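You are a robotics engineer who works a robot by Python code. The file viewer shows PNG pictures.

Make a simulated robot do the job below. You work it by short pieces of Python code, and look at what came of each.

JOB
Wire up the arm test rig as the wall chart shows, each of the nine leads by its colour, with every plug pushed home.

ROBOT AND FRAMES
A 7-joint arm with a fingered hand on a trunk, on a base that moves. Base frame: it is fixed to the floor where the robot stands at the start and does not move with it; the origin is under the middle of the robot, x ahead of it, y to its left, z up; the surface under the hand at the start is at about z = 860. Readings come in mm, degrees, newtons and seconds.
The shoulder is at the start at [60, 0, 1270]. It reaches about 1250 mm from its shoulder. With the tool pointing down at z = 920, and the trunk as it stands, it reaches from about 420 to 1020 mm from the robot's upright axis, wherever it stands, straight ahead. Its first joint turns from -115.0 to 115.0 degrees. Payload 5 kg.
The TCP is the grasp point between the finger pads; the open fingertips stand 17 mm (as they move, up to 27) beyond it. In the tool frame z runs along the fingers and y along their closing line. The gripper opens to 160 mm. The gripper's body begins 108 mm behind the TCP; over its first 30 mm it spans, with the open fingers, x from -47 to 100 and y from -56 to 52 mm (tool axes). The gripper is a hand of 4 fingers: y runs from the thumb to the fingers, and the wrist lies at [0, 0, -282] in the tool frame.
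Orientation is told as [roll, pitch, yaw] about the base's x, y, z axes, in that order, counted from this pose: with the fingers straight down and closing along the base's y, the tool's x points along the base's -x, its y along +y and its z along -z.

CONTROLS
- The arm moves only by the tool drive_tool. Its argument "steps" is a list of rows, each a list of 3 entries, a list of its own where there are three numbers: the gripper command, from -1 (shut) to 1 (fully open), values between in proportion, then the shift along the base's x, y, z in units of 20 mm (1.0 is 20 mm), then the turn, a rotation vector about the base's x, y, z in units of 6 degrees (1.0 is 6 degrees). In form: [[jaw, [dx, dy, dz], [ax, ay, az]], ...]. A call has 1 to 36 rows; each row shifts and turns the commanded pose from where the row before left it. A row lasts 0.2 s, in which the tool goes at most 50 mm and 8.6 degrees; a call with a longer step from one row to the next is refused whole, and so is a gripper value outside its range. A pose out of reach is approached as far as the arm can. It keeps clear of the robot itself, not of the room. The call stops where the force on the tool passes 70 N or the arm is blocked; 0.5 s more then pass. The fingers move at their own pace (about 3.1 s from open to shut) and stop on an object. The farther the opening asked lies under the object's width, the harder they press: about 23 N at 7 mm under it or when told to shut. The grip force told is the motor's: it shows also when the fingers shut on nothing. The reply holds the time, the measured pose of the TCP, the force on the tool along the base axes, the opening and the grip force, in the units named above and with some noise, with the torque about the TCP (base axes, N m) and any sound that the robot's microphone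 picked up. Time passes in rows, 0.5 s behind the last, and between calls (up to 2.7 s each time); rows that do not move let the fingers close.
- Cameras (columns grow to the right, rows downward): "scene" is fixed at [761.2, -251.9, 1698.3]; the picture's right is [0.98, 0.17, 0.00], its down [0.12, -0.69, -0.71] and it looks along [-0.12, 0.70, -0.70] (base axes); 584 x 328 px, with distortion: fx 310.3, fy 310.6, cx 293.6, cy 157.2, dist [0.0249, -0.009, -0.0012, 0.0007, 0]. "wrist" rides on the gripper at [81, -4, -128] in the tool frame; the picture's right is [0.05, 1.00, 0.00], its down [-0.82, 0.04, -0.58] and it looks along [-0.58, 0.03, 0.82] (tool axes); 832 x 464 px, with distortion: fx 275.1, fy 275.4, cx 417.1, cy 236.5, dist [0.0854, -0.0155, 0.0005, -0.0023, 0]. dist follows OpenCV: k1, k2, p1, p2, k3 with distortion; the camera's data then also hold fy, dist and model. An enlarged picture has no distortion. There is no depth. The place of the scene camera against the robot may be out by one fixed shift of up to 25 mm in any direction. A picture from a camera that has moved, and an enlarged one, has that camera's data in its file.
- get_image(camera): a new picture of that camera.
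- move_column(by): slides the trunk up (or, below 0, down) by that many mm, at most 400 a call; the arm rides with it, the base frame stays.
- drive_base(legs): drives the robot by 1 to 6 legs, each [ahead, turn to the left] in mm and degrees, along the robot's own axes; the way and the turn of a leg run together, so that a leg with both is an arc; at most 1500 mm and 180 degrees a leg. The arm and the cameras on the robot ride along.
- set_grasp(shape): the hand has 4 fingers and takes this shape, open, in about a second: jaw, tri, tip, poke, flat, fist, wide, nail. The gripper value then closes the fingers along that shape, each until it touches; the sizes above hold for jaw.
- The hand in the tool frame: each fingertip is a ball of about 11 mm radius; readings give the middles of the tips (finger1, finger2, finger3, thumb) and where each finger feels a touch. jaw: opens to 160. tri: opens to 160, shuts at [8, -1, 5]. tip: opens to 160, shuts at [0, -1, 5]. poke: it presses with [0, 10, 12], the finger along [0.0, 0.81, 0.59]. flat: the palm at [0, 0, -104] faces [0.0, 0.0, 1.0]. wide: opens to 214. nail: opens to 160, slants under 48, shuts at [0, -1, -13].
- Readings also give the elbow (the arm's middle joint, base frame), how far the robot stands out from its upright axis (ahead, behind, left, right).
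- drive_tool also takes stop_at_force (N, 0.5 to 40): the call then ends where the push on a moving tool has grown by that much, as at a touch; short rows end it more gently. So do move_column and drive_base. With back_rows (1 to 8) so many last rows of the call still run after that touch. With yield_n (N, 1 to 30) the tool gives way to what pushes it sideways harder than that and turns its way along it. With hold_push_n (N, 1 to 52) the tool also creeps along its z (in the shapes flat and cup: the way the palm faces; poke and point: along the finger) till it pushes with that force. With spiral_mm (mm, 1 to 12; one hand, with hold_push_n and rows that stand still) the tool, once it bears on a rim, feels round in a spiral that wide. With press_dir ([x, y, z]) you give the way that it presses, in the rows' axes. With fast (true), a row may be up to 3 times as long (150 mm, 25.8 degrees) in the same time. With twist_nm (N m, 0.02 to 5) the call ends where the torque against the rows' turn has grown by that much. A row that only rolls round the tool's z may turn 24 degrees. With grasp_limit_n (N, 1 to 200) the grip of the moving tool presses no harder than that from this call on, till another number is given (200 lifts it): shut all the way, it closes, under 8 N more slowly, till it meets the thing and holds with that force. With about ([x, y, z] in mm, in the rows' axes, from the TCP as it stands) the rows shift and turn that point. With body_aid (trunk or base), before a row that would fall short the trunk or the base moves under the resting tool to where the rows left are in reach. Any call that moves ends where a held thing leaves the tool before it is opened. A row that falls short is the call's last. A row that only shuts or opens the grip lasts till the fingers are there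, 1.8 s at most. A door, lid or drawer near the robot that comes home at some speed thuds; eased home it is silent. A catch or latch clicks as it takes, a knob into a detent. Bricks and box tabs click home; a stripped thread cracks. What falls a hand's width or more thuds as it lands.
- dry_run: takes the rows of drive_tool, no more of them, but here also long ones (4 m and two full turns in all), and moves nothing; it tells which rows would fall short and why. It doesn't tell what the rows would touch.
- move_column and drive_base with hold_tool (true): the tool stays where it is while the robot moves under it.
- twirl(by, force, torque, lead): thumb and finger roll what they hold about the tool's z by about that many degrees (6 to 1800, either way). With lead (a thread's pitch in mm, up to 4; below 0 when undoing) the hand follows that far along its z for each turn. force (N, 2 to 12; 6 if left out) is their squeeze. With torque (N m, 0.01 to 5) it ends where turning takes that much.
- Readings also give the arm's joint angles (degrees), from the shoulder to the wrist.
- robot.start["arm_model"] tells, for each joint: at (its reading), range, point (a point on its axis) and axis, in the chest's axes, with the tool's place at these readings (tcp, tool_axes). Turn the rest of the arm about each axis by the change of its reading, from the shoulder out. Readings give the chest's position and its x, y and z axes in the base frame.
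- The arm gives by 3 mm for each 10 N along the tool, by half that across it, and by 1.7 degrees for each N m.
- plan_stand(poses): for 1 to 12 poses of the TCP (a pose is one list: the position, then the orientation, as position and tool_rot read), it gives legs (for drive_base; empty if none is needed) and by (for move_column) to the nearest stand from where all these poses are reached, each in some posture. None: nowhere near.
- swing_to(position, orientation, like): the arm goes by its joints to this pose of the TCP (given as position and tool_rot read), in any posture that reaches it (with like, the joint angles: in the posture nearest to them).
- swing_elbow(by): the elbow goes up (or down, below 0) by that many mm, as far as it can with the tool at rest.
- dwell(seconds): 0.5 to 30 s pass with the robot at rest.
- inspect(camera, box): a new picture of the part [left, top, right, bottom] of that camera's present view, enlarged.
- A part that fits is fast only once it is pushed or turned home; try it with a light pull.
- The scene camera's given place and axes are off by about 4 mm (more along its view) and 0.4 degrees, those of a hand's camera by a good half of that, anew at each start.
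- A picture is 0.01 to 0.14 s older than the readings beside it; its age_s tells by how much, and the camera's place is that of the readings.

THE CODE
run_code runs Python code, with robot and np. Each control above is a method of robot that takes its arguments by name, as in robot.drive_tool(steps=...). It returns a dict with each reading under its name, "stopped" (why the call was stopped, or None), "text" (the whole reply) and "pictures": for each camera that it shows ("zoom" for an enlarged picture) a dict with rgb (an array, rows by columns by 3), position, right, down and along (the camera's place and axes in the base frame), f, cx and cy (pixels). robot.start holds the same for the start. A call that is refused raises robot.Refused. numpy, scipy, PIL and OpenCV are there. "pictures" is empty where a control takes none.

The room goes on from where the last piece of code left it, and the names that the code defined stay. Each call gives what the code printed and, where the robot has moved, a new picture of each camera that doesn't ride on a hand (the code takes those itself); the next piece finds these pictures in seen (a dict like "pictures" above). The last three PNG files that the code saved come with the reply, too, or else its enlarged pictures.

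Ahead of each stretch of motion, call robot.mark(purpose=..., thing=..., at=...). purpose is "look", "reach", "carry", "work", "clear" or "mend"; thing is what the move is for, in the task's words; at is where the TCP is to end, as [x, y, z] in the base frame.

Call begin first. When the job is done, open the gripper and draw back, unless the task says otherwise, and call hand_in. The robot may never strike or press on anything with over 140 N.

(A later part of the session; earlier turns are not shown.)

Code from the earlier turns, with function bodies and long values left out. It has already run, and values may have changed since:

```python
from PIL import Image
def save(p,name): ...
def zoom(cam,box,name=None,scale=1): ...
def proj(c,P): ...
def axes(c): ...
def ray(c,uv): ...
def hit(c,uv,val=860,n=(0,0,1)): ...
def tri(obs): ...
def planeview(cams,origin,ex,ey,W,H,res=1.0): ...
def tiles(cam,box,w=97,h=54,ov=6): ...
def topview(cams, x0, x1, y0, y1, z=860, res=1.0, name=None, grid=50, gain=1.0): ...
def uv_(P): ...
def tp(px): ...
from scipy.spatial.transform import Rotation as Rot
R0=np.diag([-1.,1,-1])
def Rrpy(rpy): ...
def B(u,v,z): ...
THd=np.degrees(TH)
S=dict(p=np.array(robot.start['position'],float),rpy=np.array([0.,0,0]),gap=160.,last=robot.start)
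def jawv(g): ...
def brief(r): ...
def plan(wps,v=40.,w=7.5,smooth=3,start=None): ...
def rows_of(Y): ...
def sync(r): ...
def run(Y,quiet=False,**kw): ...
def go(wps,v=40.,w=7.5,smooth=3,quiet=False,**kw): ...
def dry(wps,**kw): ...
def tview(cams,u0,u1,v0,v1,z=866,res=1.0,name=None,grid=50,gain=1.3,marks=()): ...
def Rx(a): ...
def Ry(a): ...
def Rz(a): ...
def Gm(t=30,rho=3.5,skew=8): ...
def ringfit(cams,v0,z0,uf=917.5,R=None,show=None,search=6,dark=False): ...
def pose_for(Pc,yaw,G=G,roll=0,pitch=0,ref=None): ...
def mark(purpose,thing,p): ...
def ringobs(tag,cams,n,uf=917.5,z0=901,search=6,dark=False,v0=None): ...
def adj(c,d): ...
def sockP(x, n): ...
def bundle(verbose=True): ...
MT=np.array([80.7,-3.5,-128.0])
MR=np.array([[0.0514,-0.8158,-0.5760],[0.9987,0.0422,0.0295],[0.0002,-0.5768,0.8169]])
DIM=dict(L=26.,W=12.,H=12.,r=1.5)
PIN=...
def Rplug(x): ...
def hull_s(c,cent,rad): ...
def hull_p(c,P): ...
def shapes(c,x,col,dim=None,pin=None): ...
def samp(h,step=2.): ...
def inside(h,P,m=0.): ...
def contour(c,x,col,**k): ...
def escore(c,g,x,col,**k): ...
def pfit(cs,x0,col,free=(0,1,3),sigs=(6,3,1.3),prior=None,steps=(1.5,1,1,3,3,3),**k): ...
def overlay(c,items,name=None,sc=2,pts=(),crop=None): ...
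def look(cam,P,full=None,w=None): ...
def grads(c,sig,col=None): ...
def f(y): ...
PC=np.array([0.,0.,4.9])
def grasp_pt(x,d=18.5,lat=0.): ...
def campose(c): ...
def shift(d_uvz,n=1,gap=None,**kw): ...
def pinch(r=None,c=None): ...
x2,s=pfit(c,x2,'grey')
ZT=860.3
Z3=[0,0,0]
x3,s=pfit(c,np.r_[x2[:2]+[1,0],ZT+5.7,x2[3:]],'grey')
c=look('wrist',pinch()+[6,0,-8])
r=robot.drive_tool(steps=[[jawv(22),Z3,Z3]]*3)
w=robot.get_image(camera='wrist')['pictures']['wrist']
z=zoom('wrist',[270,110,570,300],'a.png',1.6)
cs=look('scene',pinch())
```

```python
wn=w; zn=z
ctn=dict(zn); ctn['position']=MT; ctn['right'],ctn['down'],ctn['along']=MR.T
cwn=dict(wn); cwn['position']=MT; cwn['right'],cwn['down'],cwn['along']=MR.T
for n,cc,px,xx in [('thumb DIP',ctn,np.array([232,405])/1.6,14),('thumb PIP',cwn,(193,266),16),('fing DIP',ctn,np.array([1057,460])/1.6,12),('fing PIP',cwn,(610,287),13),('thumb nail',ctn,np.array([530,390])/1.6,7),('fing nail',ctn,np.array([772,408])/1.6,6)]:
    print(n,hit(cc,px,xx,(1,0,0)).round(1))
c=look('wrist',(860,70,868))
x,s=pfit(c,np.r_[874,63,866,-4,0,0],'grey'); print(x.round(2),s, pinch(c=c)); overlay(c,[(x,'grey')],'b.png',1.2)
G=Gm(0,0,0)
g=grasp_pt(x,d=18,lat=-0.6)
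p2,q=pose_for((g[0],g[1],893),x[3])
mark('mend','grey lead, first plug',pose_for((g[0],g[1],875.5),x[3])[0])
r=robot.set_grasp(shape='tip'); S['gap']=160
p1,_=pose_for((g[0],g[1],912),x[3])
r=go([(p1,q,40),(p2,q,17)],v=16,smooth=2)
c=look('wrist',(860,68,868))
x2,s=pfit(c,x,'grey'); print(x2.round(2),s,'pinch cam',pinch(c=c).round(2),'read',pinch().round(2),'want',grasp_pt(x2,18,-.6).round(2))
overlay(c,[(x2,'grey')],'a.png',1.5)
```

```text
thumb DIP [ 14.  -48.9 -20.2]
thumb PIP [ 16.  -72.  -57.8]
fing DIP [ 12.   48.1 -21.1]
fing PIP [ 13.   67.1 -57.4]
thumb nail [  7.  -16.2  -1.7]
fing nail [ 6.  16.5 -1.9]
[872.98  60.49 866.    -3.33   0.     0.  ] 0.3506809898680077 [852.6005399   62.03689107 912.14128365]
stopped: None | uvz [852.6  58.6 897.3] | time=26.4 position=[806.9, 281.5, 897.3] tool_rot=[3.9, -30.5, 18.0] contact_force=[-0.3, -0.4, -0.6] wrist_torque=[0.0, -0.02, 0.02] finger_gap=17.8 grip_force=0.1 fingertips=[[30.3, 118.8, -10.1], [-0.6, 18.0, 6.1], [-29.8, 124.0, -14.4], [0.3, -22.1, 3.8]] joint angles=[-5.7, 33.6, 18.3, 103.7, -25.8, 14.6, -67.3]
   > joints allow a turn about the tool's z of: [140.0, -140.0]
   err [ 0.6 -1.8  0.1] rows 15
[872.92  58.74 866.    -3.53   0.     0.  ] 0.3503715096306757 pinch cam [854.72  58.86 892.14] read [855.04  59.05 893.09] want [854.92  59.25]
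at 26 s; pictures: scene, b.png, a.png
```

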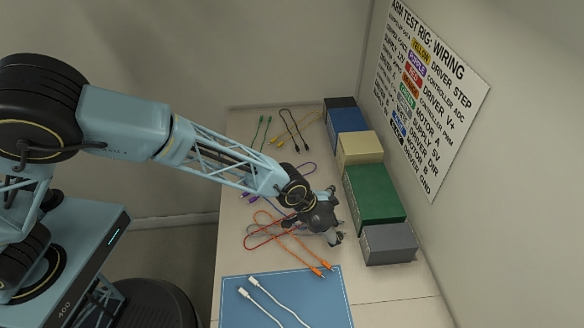

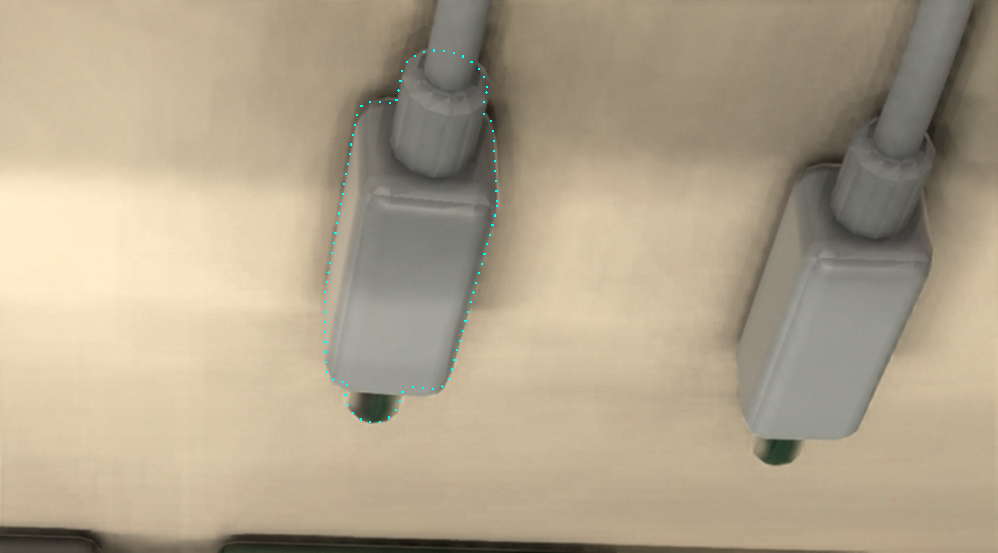

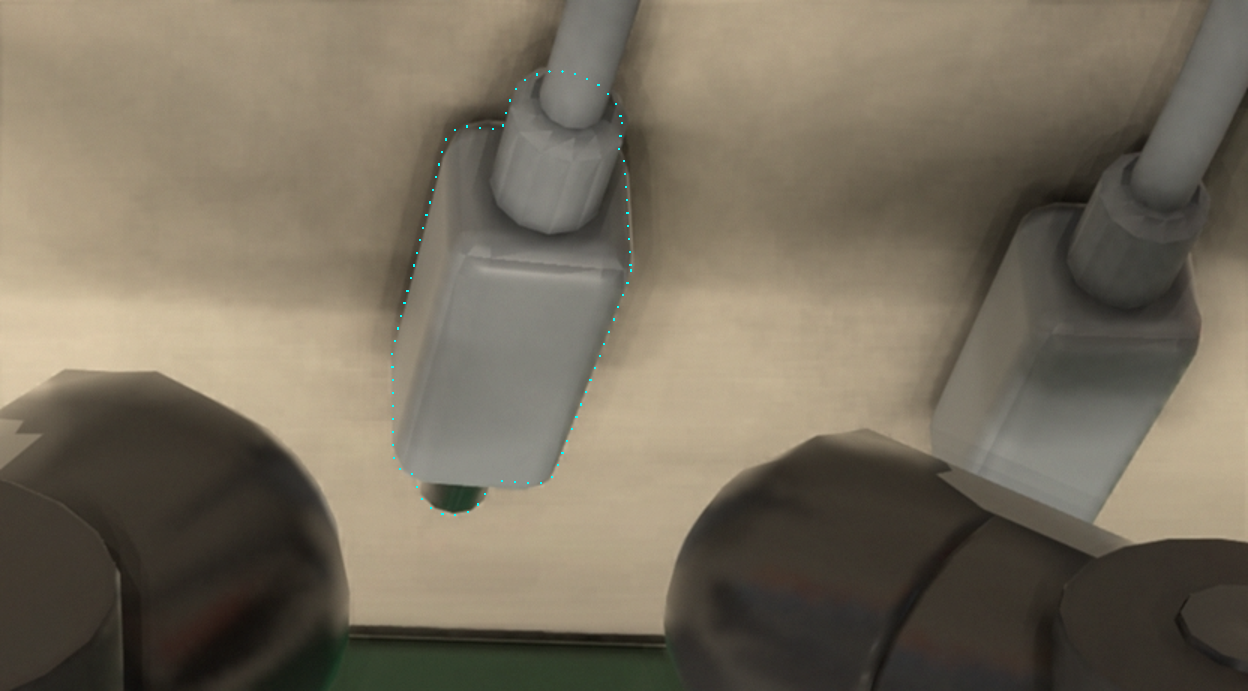

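```python
def pose_for(Pc,yaw,Gx=None,roll=0,pitch=0):
    Gx=G if Gx is None else Gx
    R=Rz(THd+yaw)@Ry(-pitch)@Rx(roll)@Gx
    rpy=Rot.from_matrix(R@R0.T).as_euler('xyz',degrees=True)
    rpy[2]+=360*np.round((THd+yaw-rpy[2])/360)
    return B(*Pc)-R@PC,rpy
cmd=uv_(S['p']+Rrpy(S['rpy'])@PC)
p2,q=pose_for((cmd[0],cmd[1]+.3,891),x2[3])
r=go([(p2,q,17)],v=16,smooth=2)
c=look('wrist',(862,66,868))
x2,s=pfit(c,x2,'grey'); print(x2.round(2),s,'pinch cam',pinch(c=c).round(2),'read',pinch().round(2),'want',grasp_pt(x2,18,-.6).round(2))
overlay(c,[(x2,'grey')],'a.png',1.5)
w=robot.get_image(camera='wrist')['pictures']['wrist']; save(w,'w.png')
```

```text
stopped: None | uvz [853.5  61.8 895.5] | time=28.2 position=[807.0, 284.8, 895.5] tool_rot=[0.2, -0.4, 11.8] contact_force=[0.5, -0.1, 0.2] wrist_torque=[-0.01, 0.03, 0.03] finger_gap=17.6 grip_force=0.0 fingertips=[[30.1, 125.1, -15.0], [-0.6, 18.0, 6.1], [-30.2, 123.3, -14.7], [0.3, -20.4, 4.3]] joint angles=[-7.9, 45.8, 21.9, 76.0, -17.7, 61.1, -69.7]
   > joints allow a turn about the tool's z of: [140.0, -120.0]
   err [-1.5  0.1 -0.4] rows 6
[875.3   59.99 866.    -3.33   0.     0.  ] 0.40858870389213914 pinch cam [856.56  62.43 890.13] read [853.58  61.78 890.6 ] want [857.29  60.44]
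at 28 s; pictures: scene, a.png, w.png
```

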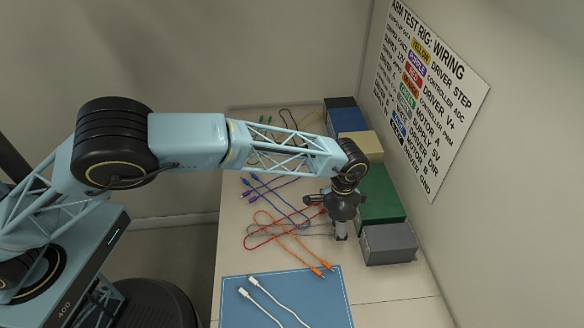

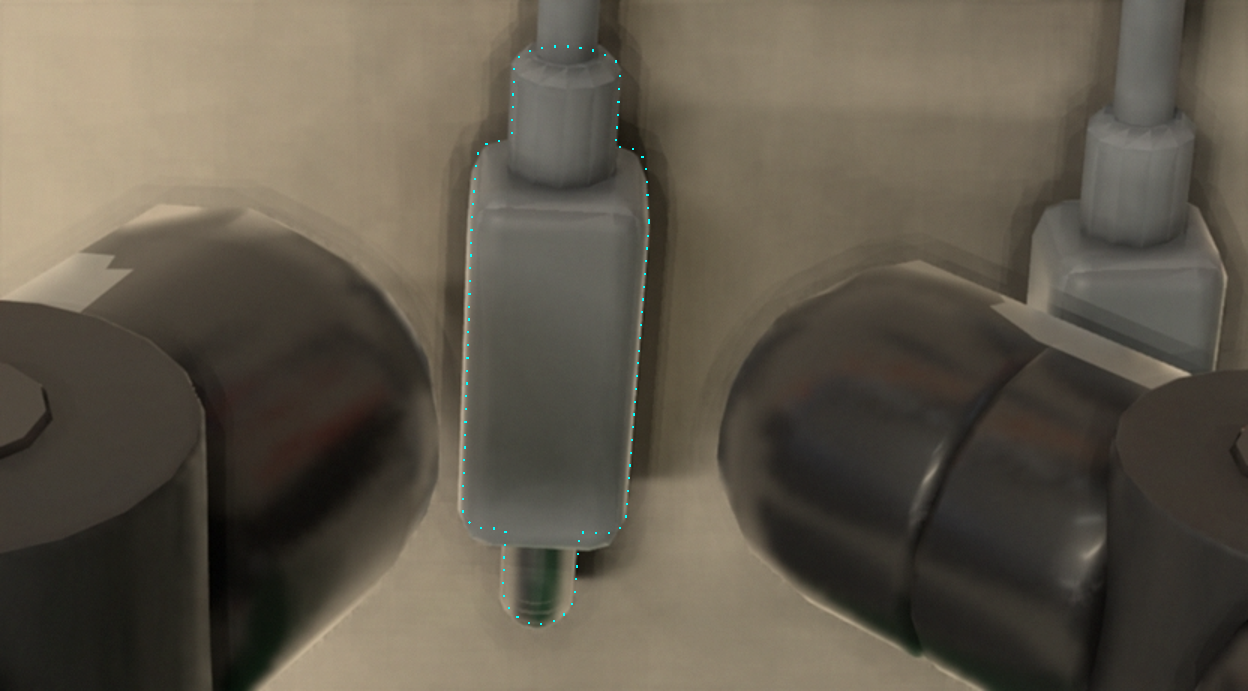

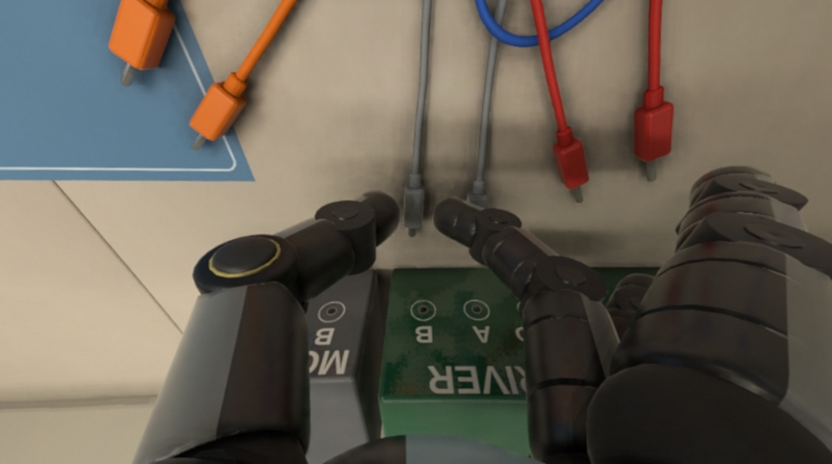

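```python
DIM.update(L=26.6,W=12.,H=12.,r=1.5); PIN['grey']=(10.3,2.75)
Y=plan([(S['p']+B(0.7,-1.7,-6),S['rpy'],17),(S['p']+B(0.7,-1.7,-20),S['rpy'],17)],v=3,smooth=1)
r=run(Y,stop_at_force=4)
c=look('wrist',(862,64,868))
x2,s=pfit(c,np.r_[x2[:2],866.3,x2[3:]],'grey'); print(x2.round(2),s,'pinch cam',pinch(c=c).round(2),'read',pinch().round(2),'want',grasp_pt(x2,18,0).round(2))
overlay(c,[(x2,'grey')],'a.png',1.5)
cs=look('scene',pinch()); Image.fromarray(cs['rgb']).resize((1168,654),Image.BICUBIC).save('b.png')
```

```text
stopped: stopped in row 7: the force on the tool changed by as much as was asked; the commanded pose now lies on the row's line, as far along as the tool got | uvz [856.1  60.6 880. ] | time=30.3 position=[809.8, 284.4, 880.0] tool_rot=[0.2, -0.4, 11.8] contact_force=[0.1, 0.3, 1.9] wrist_torque=[-0.02, 0.01, 0.03] finger_gap=16.7 grip_force=0.1 fingertips=[[30.1, 125.1, -15.0], [-0.6, 18.0, 6.1], [-30.2, 123.3, -14.7], [0.3, -20.4, 4.3]] joint angles=[-7.8, 46.7, 21.6, 76.5, -18.0, 59.7, -69.6]
   > touch: [-, -, -, [6.6, -24.1, 19.1]]
   > joints allow a turn about the tool's z of: [140.0, -120.0]
   > stopped in row 7: the force on the tool changed by as much as was asked; the commanded pose now lies on the row's line, as far along as the tool got
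   err [0. 0. 0.] rows 7
[876.5   58.99 866.3   -3.83   0.     0.  ] 0.40997773305575397 pinch cam [856.72  58.47 874.47] read [856.18  60.65 875.1 ] want [858.54  60.19]
at 30 s; pictures: scene, a.png, b.png
```

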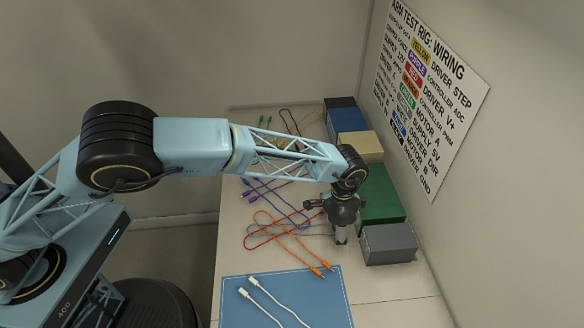

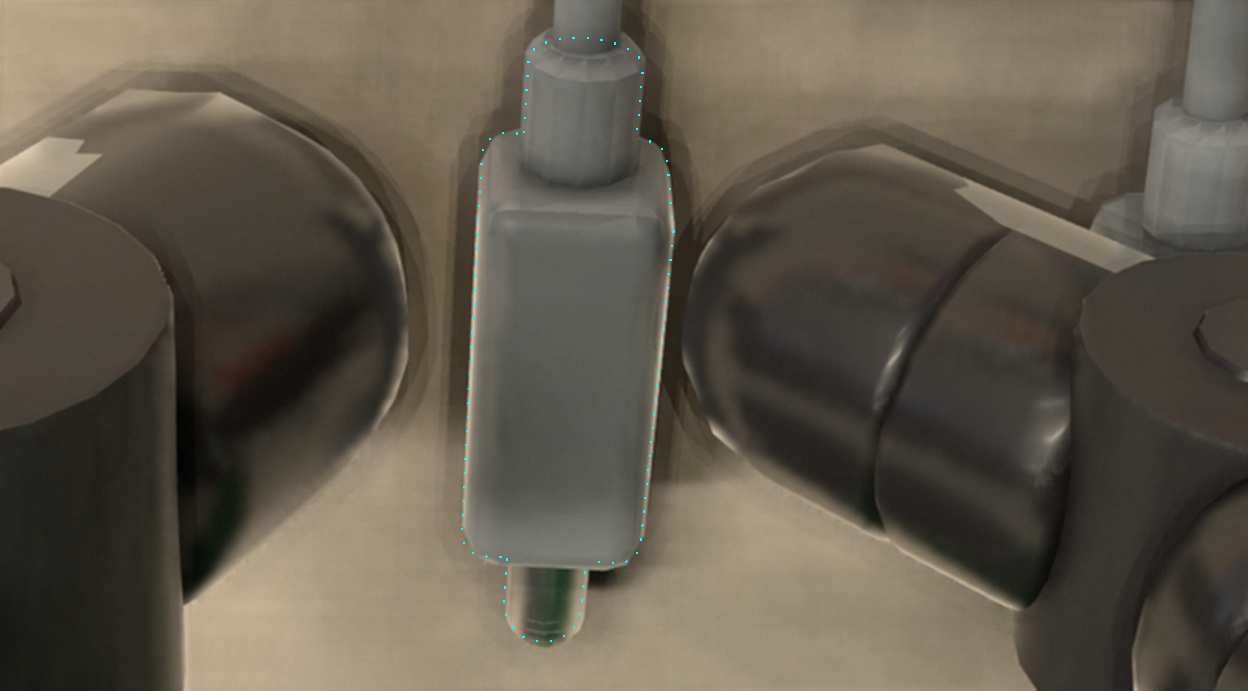

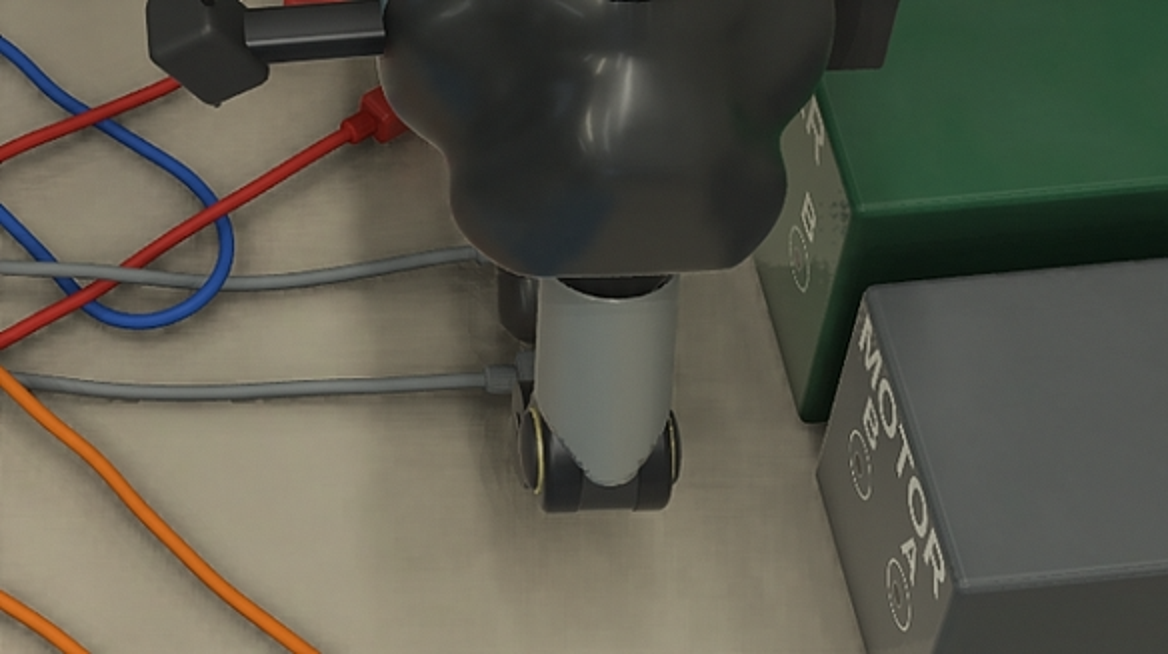

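```python
def still(n,gap=None,**kw):
    g=S['gap'] if gap is None else gap
    r=robot.drive_tool(steps=[[jawv(g),Z3,Z3]]*n,**kw); S['gap']=g; S['last']=r
    if r['stopped'] or 'hold_push_n' in kw: sync(r)
    brief(r); return r
d=[float(a) for a in B(0,1.0,0)/20]
r=robot.drive_tool(steps=[[jawv(17),d,Z3],[jawv(17),Z3,Z3],[jawv(17),Z3,Z3],[-1,Z3,Z3],[-1,Z3,Z3],[-1,Z3,Z3]],hold_push_n=6,press_dir=[0,0,-1],grasp_limit_n=8)
S['last']=r; S['gap']=0.; sync(r); brief(r)
BOX=[345,165,484,243]
za=zoom('wrist',BOX,'a.png',1.5)
```

```text
stopped: None | uvz [856.5  60.8 879.7] | time=32.6 position=[810.1, 284.7, 879.7] tool_rot=[0.0, 0.0, 11.8] contact_force=[0.1, -1.3, 7.1] wrist_torque=[-0.14, -0.04, 0.05] finger_gap=7.6 grip_force=8.3 fingertips=[[30.1, 103.0, 1.5], [-0.3, 13.7, 6.4], [-29.8, 101.9, 2.1], [0.1, -15.8, 4.1]] joint angles=[-8.0, 47.0, 21.5, 75.9, -18.1, 60.4, -69.6]
   > mean force: [0.22, -1.94, 5.76]
   > touch: [-, [0.3, 6.4, 7.5], -, [-0.2, -11.9, 11.7]]
   > joints allow a turn about the tool's z of: [140.0, -120.0]
at 33 s; pictures: scene, a.png
```

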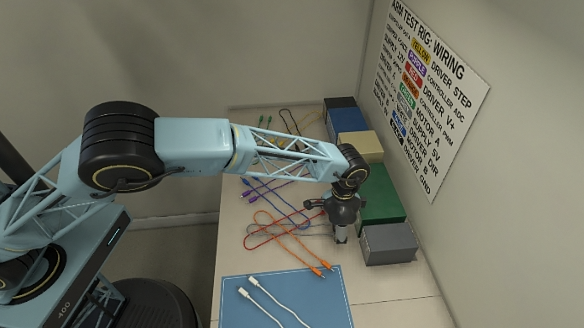

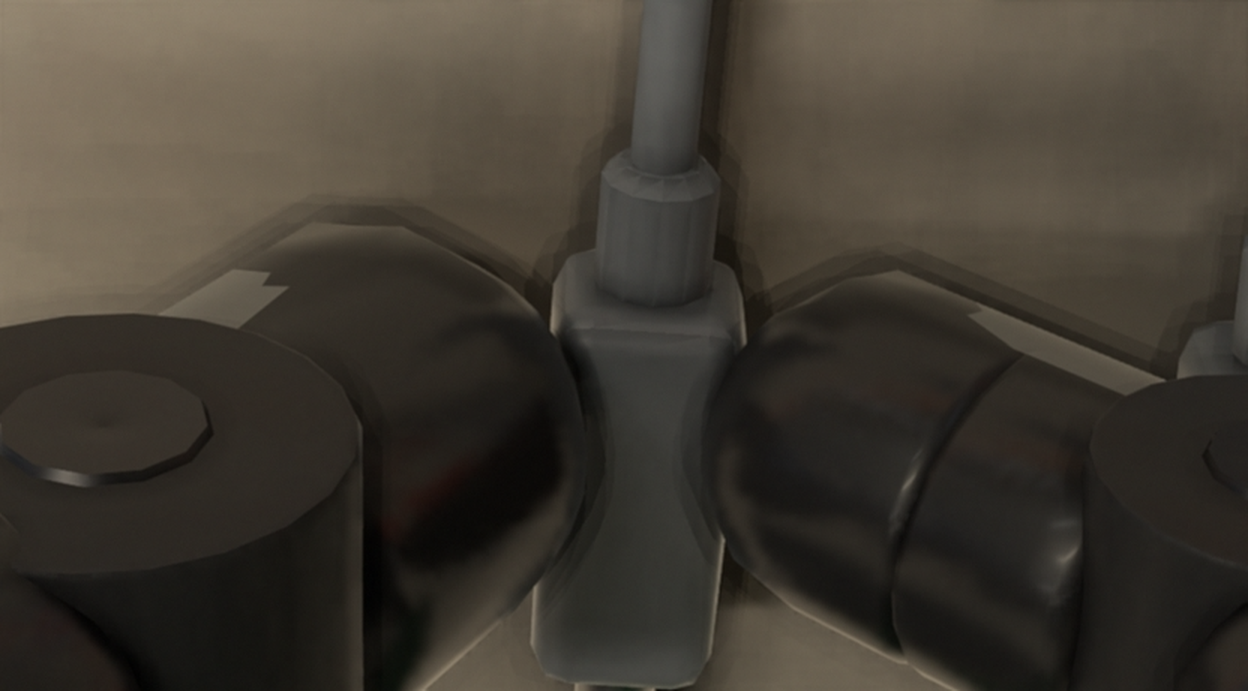

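```python
mark('carry','grey lead, first plug',pose_for((870,363,908),0)[0])
r=shift((0,0,24),n=4,gap=0)
zb=zoom('wrist',[345,175,484,253],'a.png',1.5)
cs=look('scene',pinch()); Image.fromarray(cs['rgb']).resize((1168,654),Image.BICUBIC).save('b.png')
w=robot.get_image(camera='wrist')['pictures']['wrist']; save(w,'w.png')
```

```text
stopped: None | uvz [856.1  61.  901. ] | time=34.1 position=[809.7, 284.7, 901.0] tool_rot=[0.0, 0.0, 11.8] contact_force=[0.6, 0.7, -0.1] wrist_torque=[-0.03, 0.03, 0.04] finger_gap=6.9 grip_force=8.2 fingertips=[[30.6, 95.6, 4.0], [-0.3, 13.7, 6.4], [-29.4, 95.1, 4.4], [0.1, -15.8, 4.1]] joint angles=[-8.0, 45.9, 21.9, 75.1, -17.7, 62.3, -69.8]
   > touch: [-, [-0.2, 6.1, 7.0], -, [0.0, -5.3, 6.5]]
   > joints allow a turn about the tool's z of: [140.0, -120.0]
   err [-0.4  0.  -2.7] rows 4
at 34 s; pictures: scene, a.png, b.png, w.png
```

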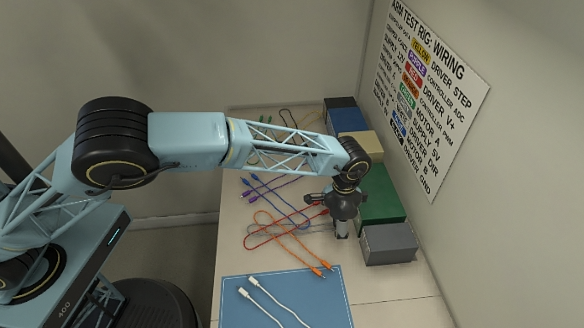

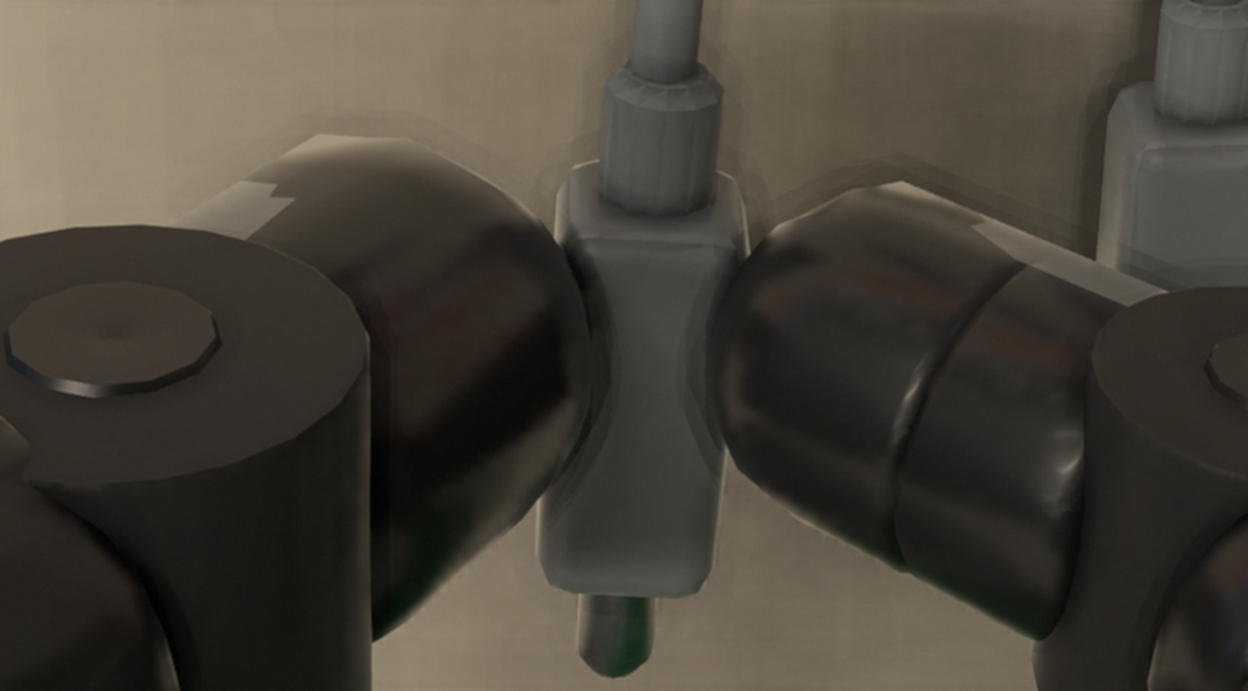

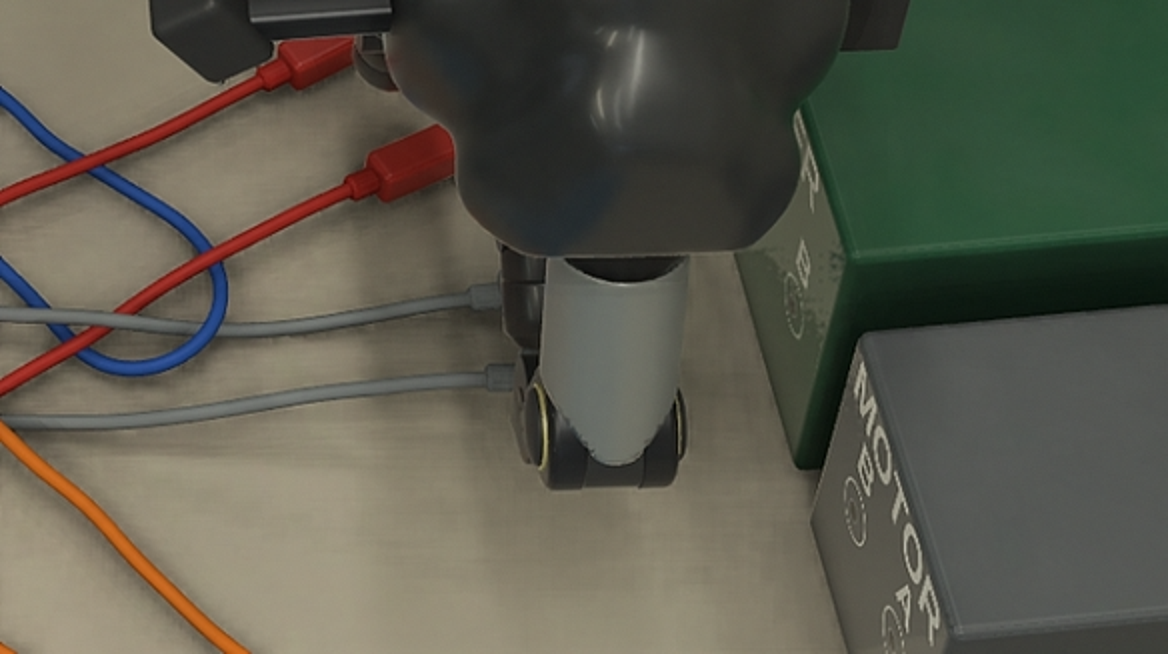

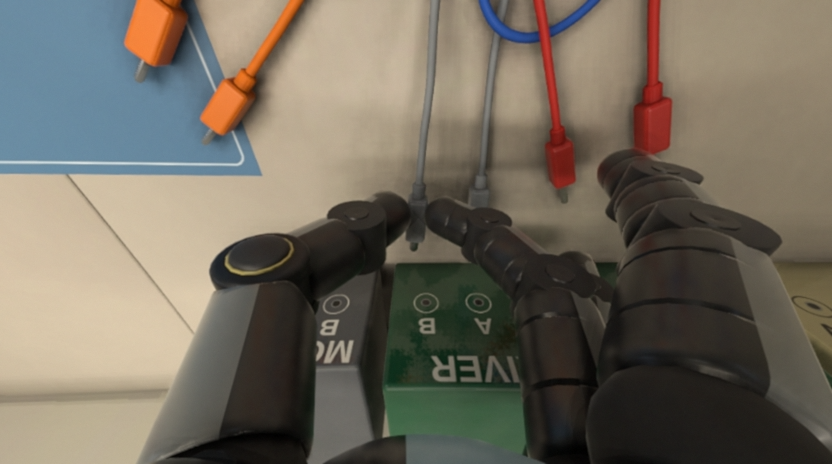

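```python
r=robot.dwell(seconds=1.0); brief(r)
r=still(3,gap=3.0)
r=robot.dwell(seconds=1.5); brief(r)
zc=zoom('wrist',[345,175,484,253],'a.png',1.5)
```

```text
stopped: None | uvz [856.1  61.  900.8] | time=35.1 position=[809.7, 284.7, 900.8] tool_rot=[0.0, 0.0, 11.8] contact_force=[0.3, 0.0, -0.2] wrist_torque=[0.0, -0.02, -0.02] finger_gap=6.9 grip_force=8.1 fingertips=[[30.6, 95.6, 4.0], [-0.3, 13.7, 6.4], [-29.4, 95.1, 4.4], [0.1, -15.8, 4.1]] joint angles=[-8.0, 45.9, 21.8, 75.1, -17.7, 62.3, -69.8]
   > mean force: [0.11, -0.16, -0.02]
   > touch: [-, [0.3, 6.4, 6.8], -, [0.1, -5.4, 7.4]]
stopped: None | uvz [856.2  61.  900.8] | time=35.9 position=[809.7, 284.8, 900.8] tool_rot=[0.0, 0.0, 11.8] contact_force=[0.0, -0.7, -0.6] wrist_torque=[0.0, 0.0, -0.01] finger_gap=6.1 grip_force=8.1 fingertips=[[30.6, 95.6, 4.0], [-0.3, 13.7, 6.4], [-29.6, 94.3, 5.2], [0.4, -16.6, 5.6]] joint angles=[-8.0, 45.9, 21.8, 75.1, -17.7, 62.3, -69.8]
   > mean force: [-0.39, -0.28, -0.16]
   > touch: [-, [0.4, 5.7, 6.8], -, [0.8, -6.9, 7.7]]
   > joints allow a turn about the tool's z of: [140.0, -120.0]
stopped: None | uvz [856.2  61.  900.8] | time=37.4 position=[809.7, 284.8, 900.8] tool_rot=[0.0, 0.0, 11.8] contact_force=[-0.3, -0.2, -1.1] wrist_torque=[0.0, -0.03, -0.01] finger_gap=6.0 grip_force=8.1 fingertips=[[30.6, 95.6, 4.0], [-0.3, 13.7, 6.4], [-29.6, 94.3, 5.2], [0.4, -16.6, 5.6]] joint angles=[-8.0, 45.9, 21.8, 75.1, -17.7, 62.3, -69.8]
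   > mean force: [0.12, -0.26, -0.04]
   > touch: [-, [0.1, 5.6, 6.9], -, [-0.5, -5.6, 7.0]]
at 37 s; pictures: scene, a.png
```

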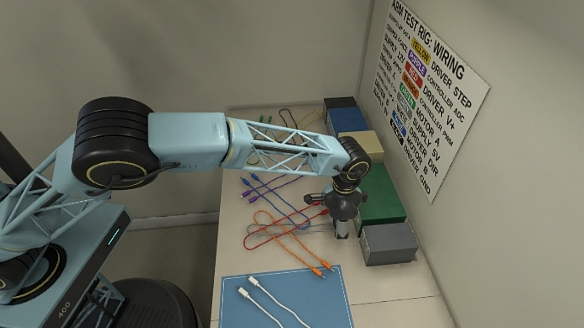

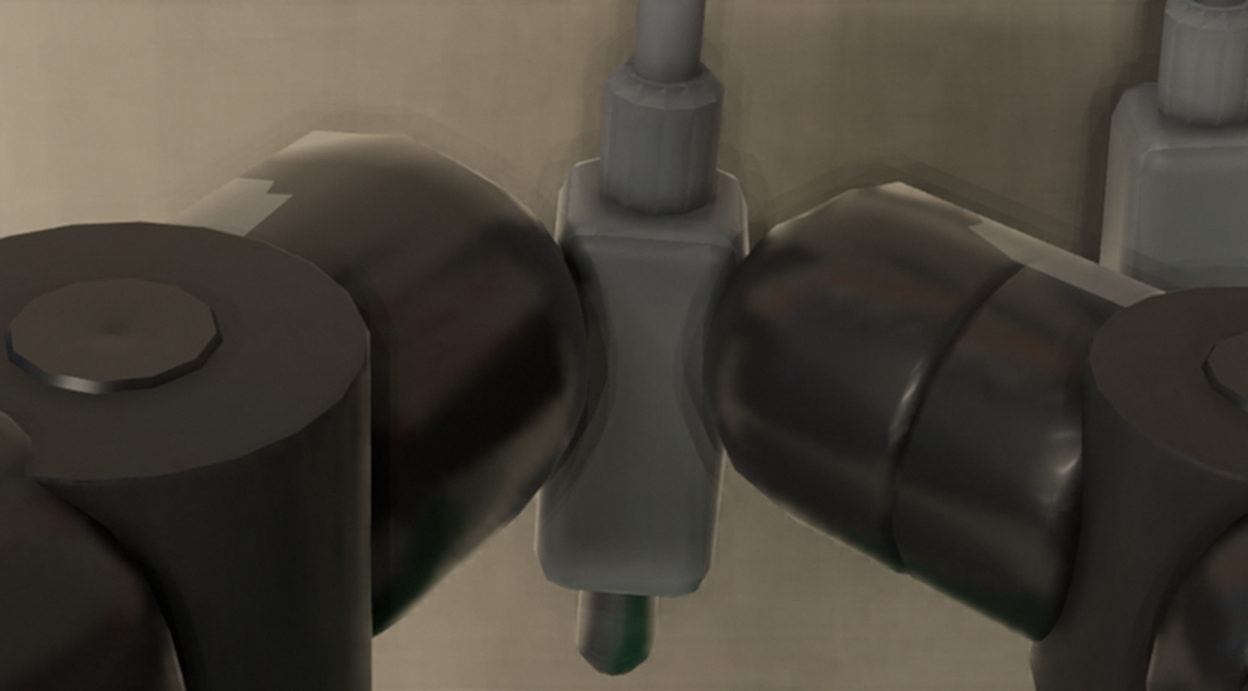

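```python
r=still(5,gap=0,grasp_limit_n=15)
r=robot.dwell(seconds=1.0); brief(r)
zd=zoom('wrist',[345,175,484,253],'a.png',1.5)
```

```text
stopped: None | uvz [856.1  61.  900.8] | time=38.6 position=[809.7, 284.7, 900.8] tool_rot=[0.0, 0.0, 11.8] contact_force=[-0.7, 0.0, -0.1] wrist_torque=[0.01, 0.01, 0.02] finger_gap=6.2 grip_force=15.1 fingertips=[[30.6, 95.6, 4.0], [-0.2, 13.4, 5.9], [-29.8, 94.6, 4.7], [0.0, -16.2, 4.8]] joint angles=[-8.0, 45.9, 21.8, 75.1, -17.7, 62.3, -69.8]
   > mean force: [-0.13, 0.1, -0.19]
   > touch: [-, [-0.8, 6.5, 6.7], -, [0.0, -5.6, 7.1]]
   > joints allow a turn about the tool's z of: [140.0, -120.0]
stopped: None | uvz [856.2  61.  900.8] | time=39.6 position=[809.7, 284.8, 900.8] tool_rot=[0.0, 0.0, 11.8] contact_force=[1.0, 0.4, -0.6] wrist_torque=[0.01, 0.0, 0.01] finger_gap=6.2 grip_force=15.0 fingertips=[[30.6, 95.6, 4.0], [-0.2, 13.4, 5.9], [-29.8, 94.6, 4.7], [0.0, -16.2, 4.8]] joint angles=[-8.0, 45.9, 21.8, 75.1, -17.7, 62.3, -69.8]
   > mean force: [-0.2, -0.23, -0.51]
   > touch: [-, [-0.8, 5.6, 7.0], -, [-0.1, -5.9, 7.1]]
at 40 s; pictures: scene, a.png
```

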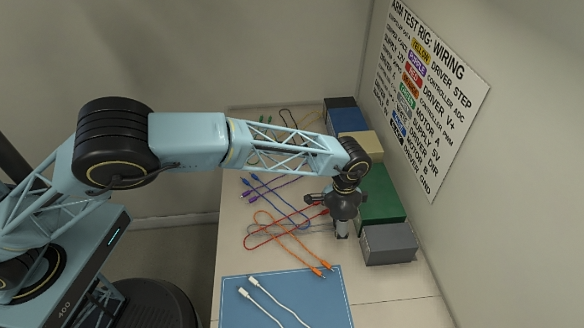

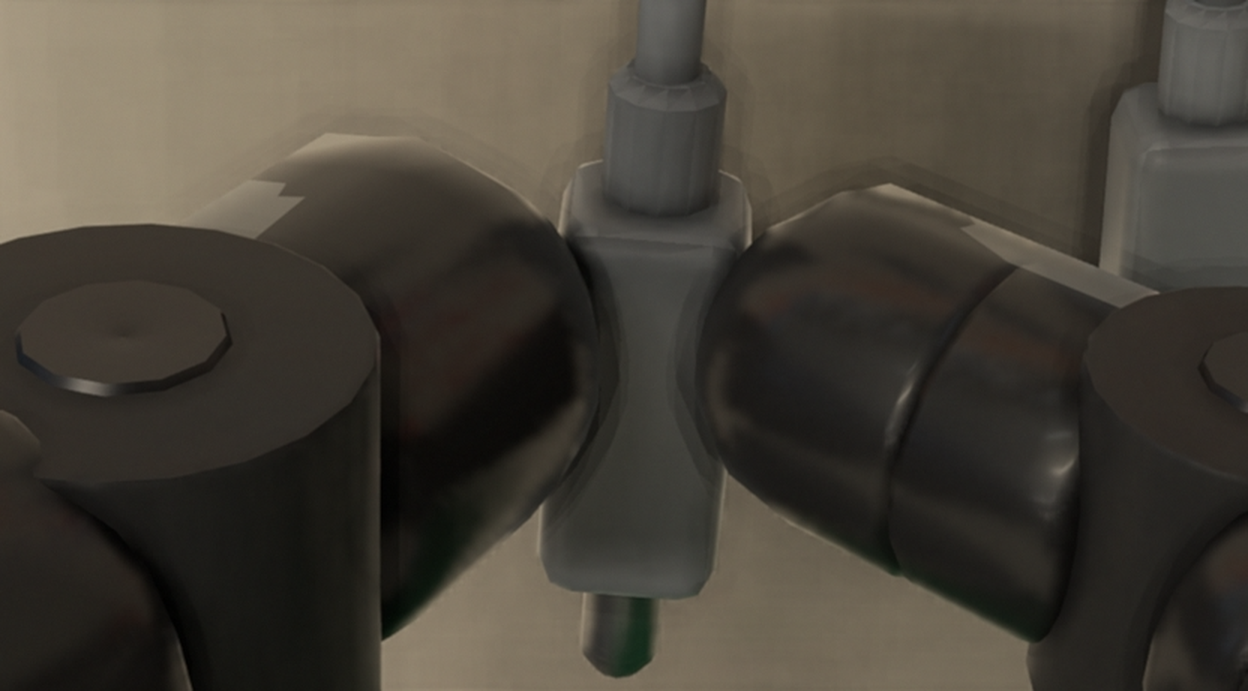

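```python
mark('mend','grey lead, first plug',S['p']+B(-4,0,-20))
sync(S['last'])
pc=pinch(); yaw0=S['rpy'][2]-THd
p,q=pose_for((pc[0],pc[1],884),yaw0,Gm(0,6,0)); p2,_=pose_for((pc[0],pc[1],874),yaw0,Gm(0,6,0))
r=go([(p,q,0),(p2,q,0)],v=4,smooth=1,stop_at_force=2)
r=still(2,gap=16)
c=look('wrist',(862,62,868))
x2,s=pfit(c,np.r_[876,60,866.3,-3,0,0],'grey'); print(x2.round(2),s,'pinch cam',pinch(c=c).round(2),'read',pinch().round(2),'want',grasp_pt(x2,23,0).round(2))
overlay(c,[(x2,'grey')],'a.png',1.5)
```

```text
stopped: stopped in row 6: the force on the tool changed by as much as was asked; the commanded pose now lies on the row's line, as far along as the tool got | uvz [855.5  61.4 882. ] | time=41.6 position=[809.0, 285.0, 882.0] tool_rot=[6.1, -0.2, 11.9] contact_force=[0.0, -0.6, 1.0] wrist_torque=[-0.03, -0.01, -0.03] finger_gap=6.1 grip_force=15.2 fingertips=[[30.6, 95.6, 4.0], [-0.2, 13.4, 5.9], [-29.8, 94.6, 4.7], [0.2, -14.9, 4.0]] joint angles=[-4.0, 47.0, 24.7, 77.0, -14.0, 58.3, -73.3]
   > touch: [-, [0.1, 5.8, 6.7], -, [0.0, -7.5, 8.0]]
   > joints allow a turn about the tool's z of: [170.0, -120.0]
   > stopped in row 6: the force on the tool changed by as much as was asked; the commanded pose now lies on the row's line, as far along as the tool got
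   err [0. 0. 0.] rows 6
stopped: None | uvz [855.7  61.5 882.1] | time=43.0 position=[809.1, 285.1, 882.1] tool_rot=[6.1, -0.2, 11.9] contact_force=[-0.3, 0.3, 1.6] wrist_torque=[-0.05, 0.0, 0.02] finger_gap=18.0 grip_force=0.0 fingertips=[[30.6, 95.6, 4.0], [0.0, 17.8, 6.4], [-29.8, 94.6, 4.7], [-1.1, -22.9, 3.8]] joint angles=[-4.0, 47.0, 24.8, 77.0, -14.0, 58.3, -73.3]
   > mean force: [-0.13, 0.53, 1.04]
   > touch: [-, -, -, [3.6, -24.1, 19.2]]
   > joints allow a turn about the tool's z of: [170.0, -120.0]
[874.47  61.82 866.3   -6.01   0.     0.  ] 0.47518861589115446 pinch cam [854.99  61.88 877.11] read [855.7   62.01 877.23] want [851.6   64.22]
at 43 s; pictures: scene, a.png
```

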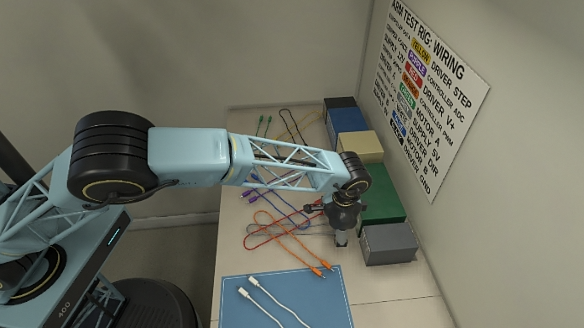

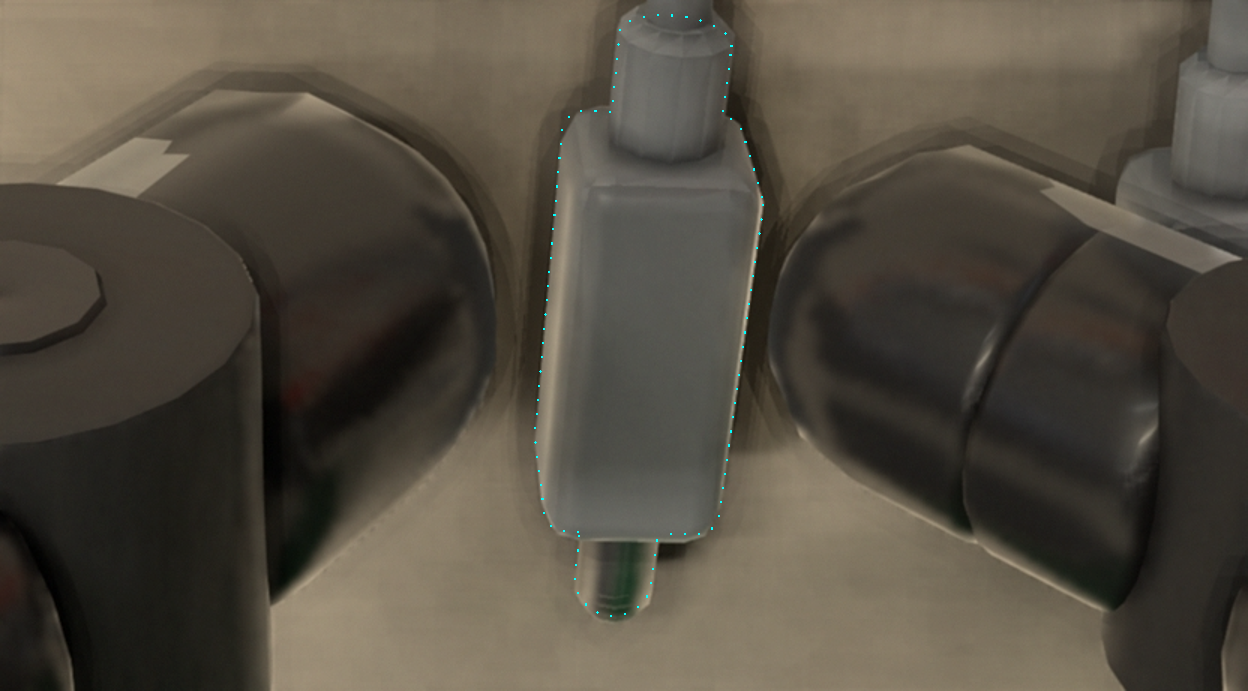

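```python
G=Gm(8,0,10)
pc=pinch(); dlt=grasp_pt(x2,23,0)-pinch(c=c)[:2]
p,q=pose_for((pc[0]+dlt[0],pc[1]+dlt[1],890),x2[3])
p0=S['p']+B(0,0.5,7)
r=go([(p0,S['rpy'],17),(p,q,17)],v=8,smooth=2,grasp_limit_n=200)
c=look('wrist',(860,64,868))
x2,s=pfit(c,x2,'grey'); print(x2.round(2),s,'pinch cam',pinch(c=c).round(2),'read',pinch().round(2),'want',grasp_pt(x2,23,0).round(2))
overlay(c,[(x2,'grey')],'a.png',1.5)
w=robot.get_image(camera='wrist')['pictures']['wrist']; save(w,'w.png')
```

```text
stopped: None | uvz [850.9  62.7 893.3] | time=44.3 position=[804.2, 285.0, 893.3] tool_rot=[0.0, -7.7, 19.2] contact_force=[-0.2, 0.4, -0.2] wrist_torque=[0.02, 0.02, 0.02] finger_gap=16.8 grip_force=0.0 fingertips=[[30.4, 124.2, -13.8], [0.0, 17.8, 6.4], [-30.2, 119.0, -9.4], [-0.2, -21.4, 4.7]] joint angles=[-6.3, 42.0, 22.9, 84.2, -20.6, 50.0, -73.9]
   > joints allow a turn about the tool's z of: [130.0, -120.0]
   err [-0.3 -1.7 -1.6] rows 4
[875.29  61.83 866.3   -5.75   0.     0.  ] 0.46230117501066587 pinch cam [852.73  64.06 888.71] read [851.56  62.74 888.44] want [852.4   64.14]
at 44 s; pictures: scene, a.png, w.png
```

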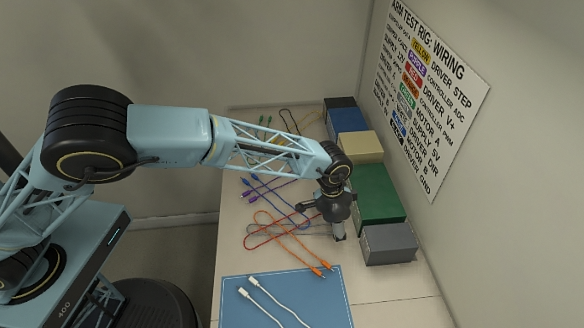

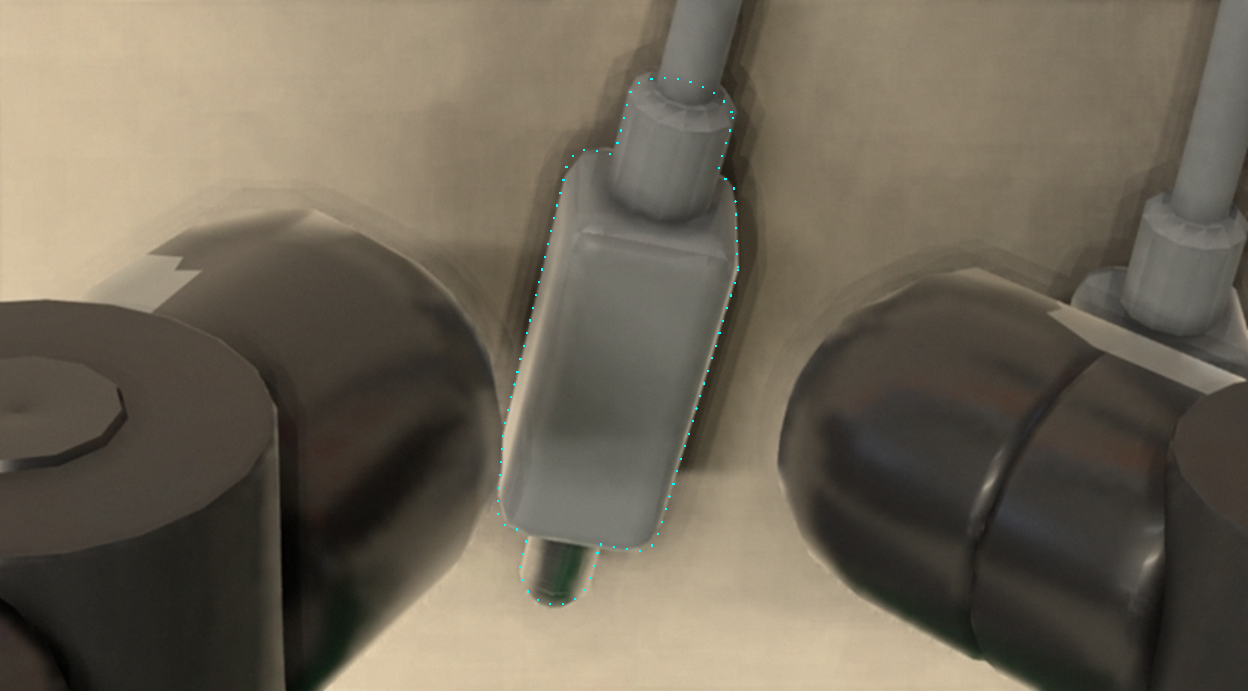

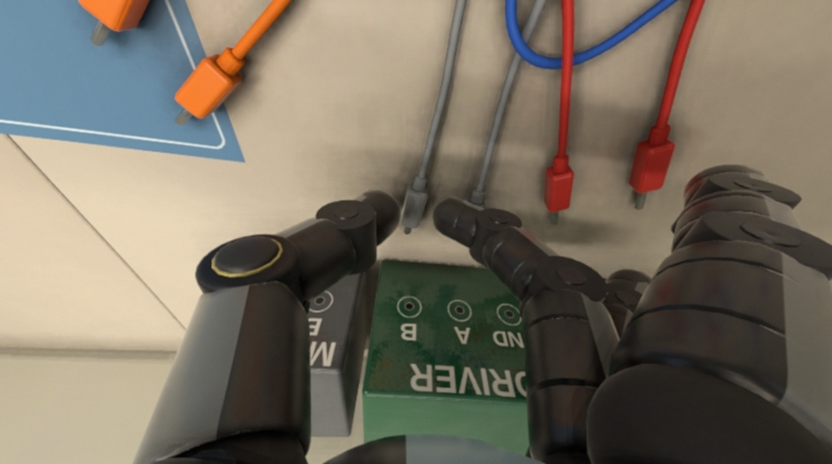

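```python
Y=plan([(S['p']+B(0,0,-18),S['rpy'],17)],v=3,smooth=1)
r=run(Y,stop_at_force=3)
r=robot.drive_tool(steps=[[jawv(17),Z3,Z3],[-1,Z3,Z3],[-1,Z3,Z3],[-1,Z3,Z3]],hold_push_n=6,press_dir=[0,0,-1])
S['last']=r; S['gap']=0.; sync(r); brief(r)
za=zoom('wrist',[345,175,484,253],'a.png',1.5)
mark('carry','grey lead, first plug',pose_for((870,363,908),0)[0])
r=shift((0,0,22),n=4,gap=0)
zb=zoom('wrist',[345,175,484,253],'b.png',1.5)
```

```text
stopped: stopped in row 6: the force on the tool changed by as much as was asked; the commanded pose now lies on the row's line, as far along as the tool got | uvz [851.8  62.8 879.3] | time=46.1 position=[805.0, 285.3, 879.3] tool_rot=[-0.1, -7.7, 19.1] contact_force=[0.1, -0.4, 0.5] wrist_torque=[-0.04, 0.0, 0.04] finger_gap=16.8 grip_force=0.1 fingertips=[[30.4, 124.2, -13.8], [0.0, 17.8, 6.4], [-30.1, 124.4, -14.9], [0.2, -21.4, 3.9]] joint angles=[-6.5, 42.8, 22.5, 84.5, -21.0, 48.9, -73.7]
   > touch: [-, -, -, [7.7, -23.6, 17.6]]
   > joints allow a turn about the tool's z of: [130.0, -120.0]
   > stopped in row 6: the force on the tool changed by as much as was asked; the commanded pose now lies on the row's line, as far along as the tool got
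   err [0. 0. 0.] rows 6
stopped: None | uvz [851.9  64.6 879.5] | time=48.0 position=[804.7, 287.1, 879.5] tool_rot=[0.5, -7.6, 19.0] contact_force=[1.4, 0.5, 5.4] wrist_torque=[0.4, 0.29, -0.14] finger_gap=8.5 grip_force=23.1 fingertips=[[29.8, 111.2, -4.5], [-0.6, 12.1, 4.7], [-29.2, 104.2, 0.7], [-0.9, -16.1, 2.9]] joint angles=[-6.2, 43.0, 22.9, 84.5, -20.5, 48.9, -73.9]
   > mean force: [0.45, -1.34, 4.06]
   > touch: [[32.4, 112.5, 4.2], [1.1, 4.0, 6.0], -, [-0.4, -8.6, 6.9]]
   > joints allow a turn about the tool's z of: [130.0, -120.0]
stopped: stopped in row 4: the held thing left the tool; the commanded pose is now the measured one | uvz [850.3  60.7 899.9] | time=50.0 position=[804.1, 282.9, 899.9] tool_rot=[0.2, -7.8, 18.9] contact_force=[-0.8, -0.7, -0.4] wrist_torque=[-0.03, -0.01, -0.02] finger_gap=0.0 grip_force=11.7 fingertips=[[30.1, 123.8, -13.0], [-0.1, 5.5, 5.8], [-30.4, 124.4, -14.0], [1.0, -12.9, 3.4]] joint angles=[-6.0, 41.6, 23.1, 84.2, -20.2, 50.3, -74.1]
   > joints allow a turn about the tool's z of: [140.0, -120.0]
   > stopped in row 4: the held thing left the tool; the commanded pose is now the measured one
   err [0. 0. 0.] rows 4
at 50 s; pictures: scene, a.png, b.png
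```

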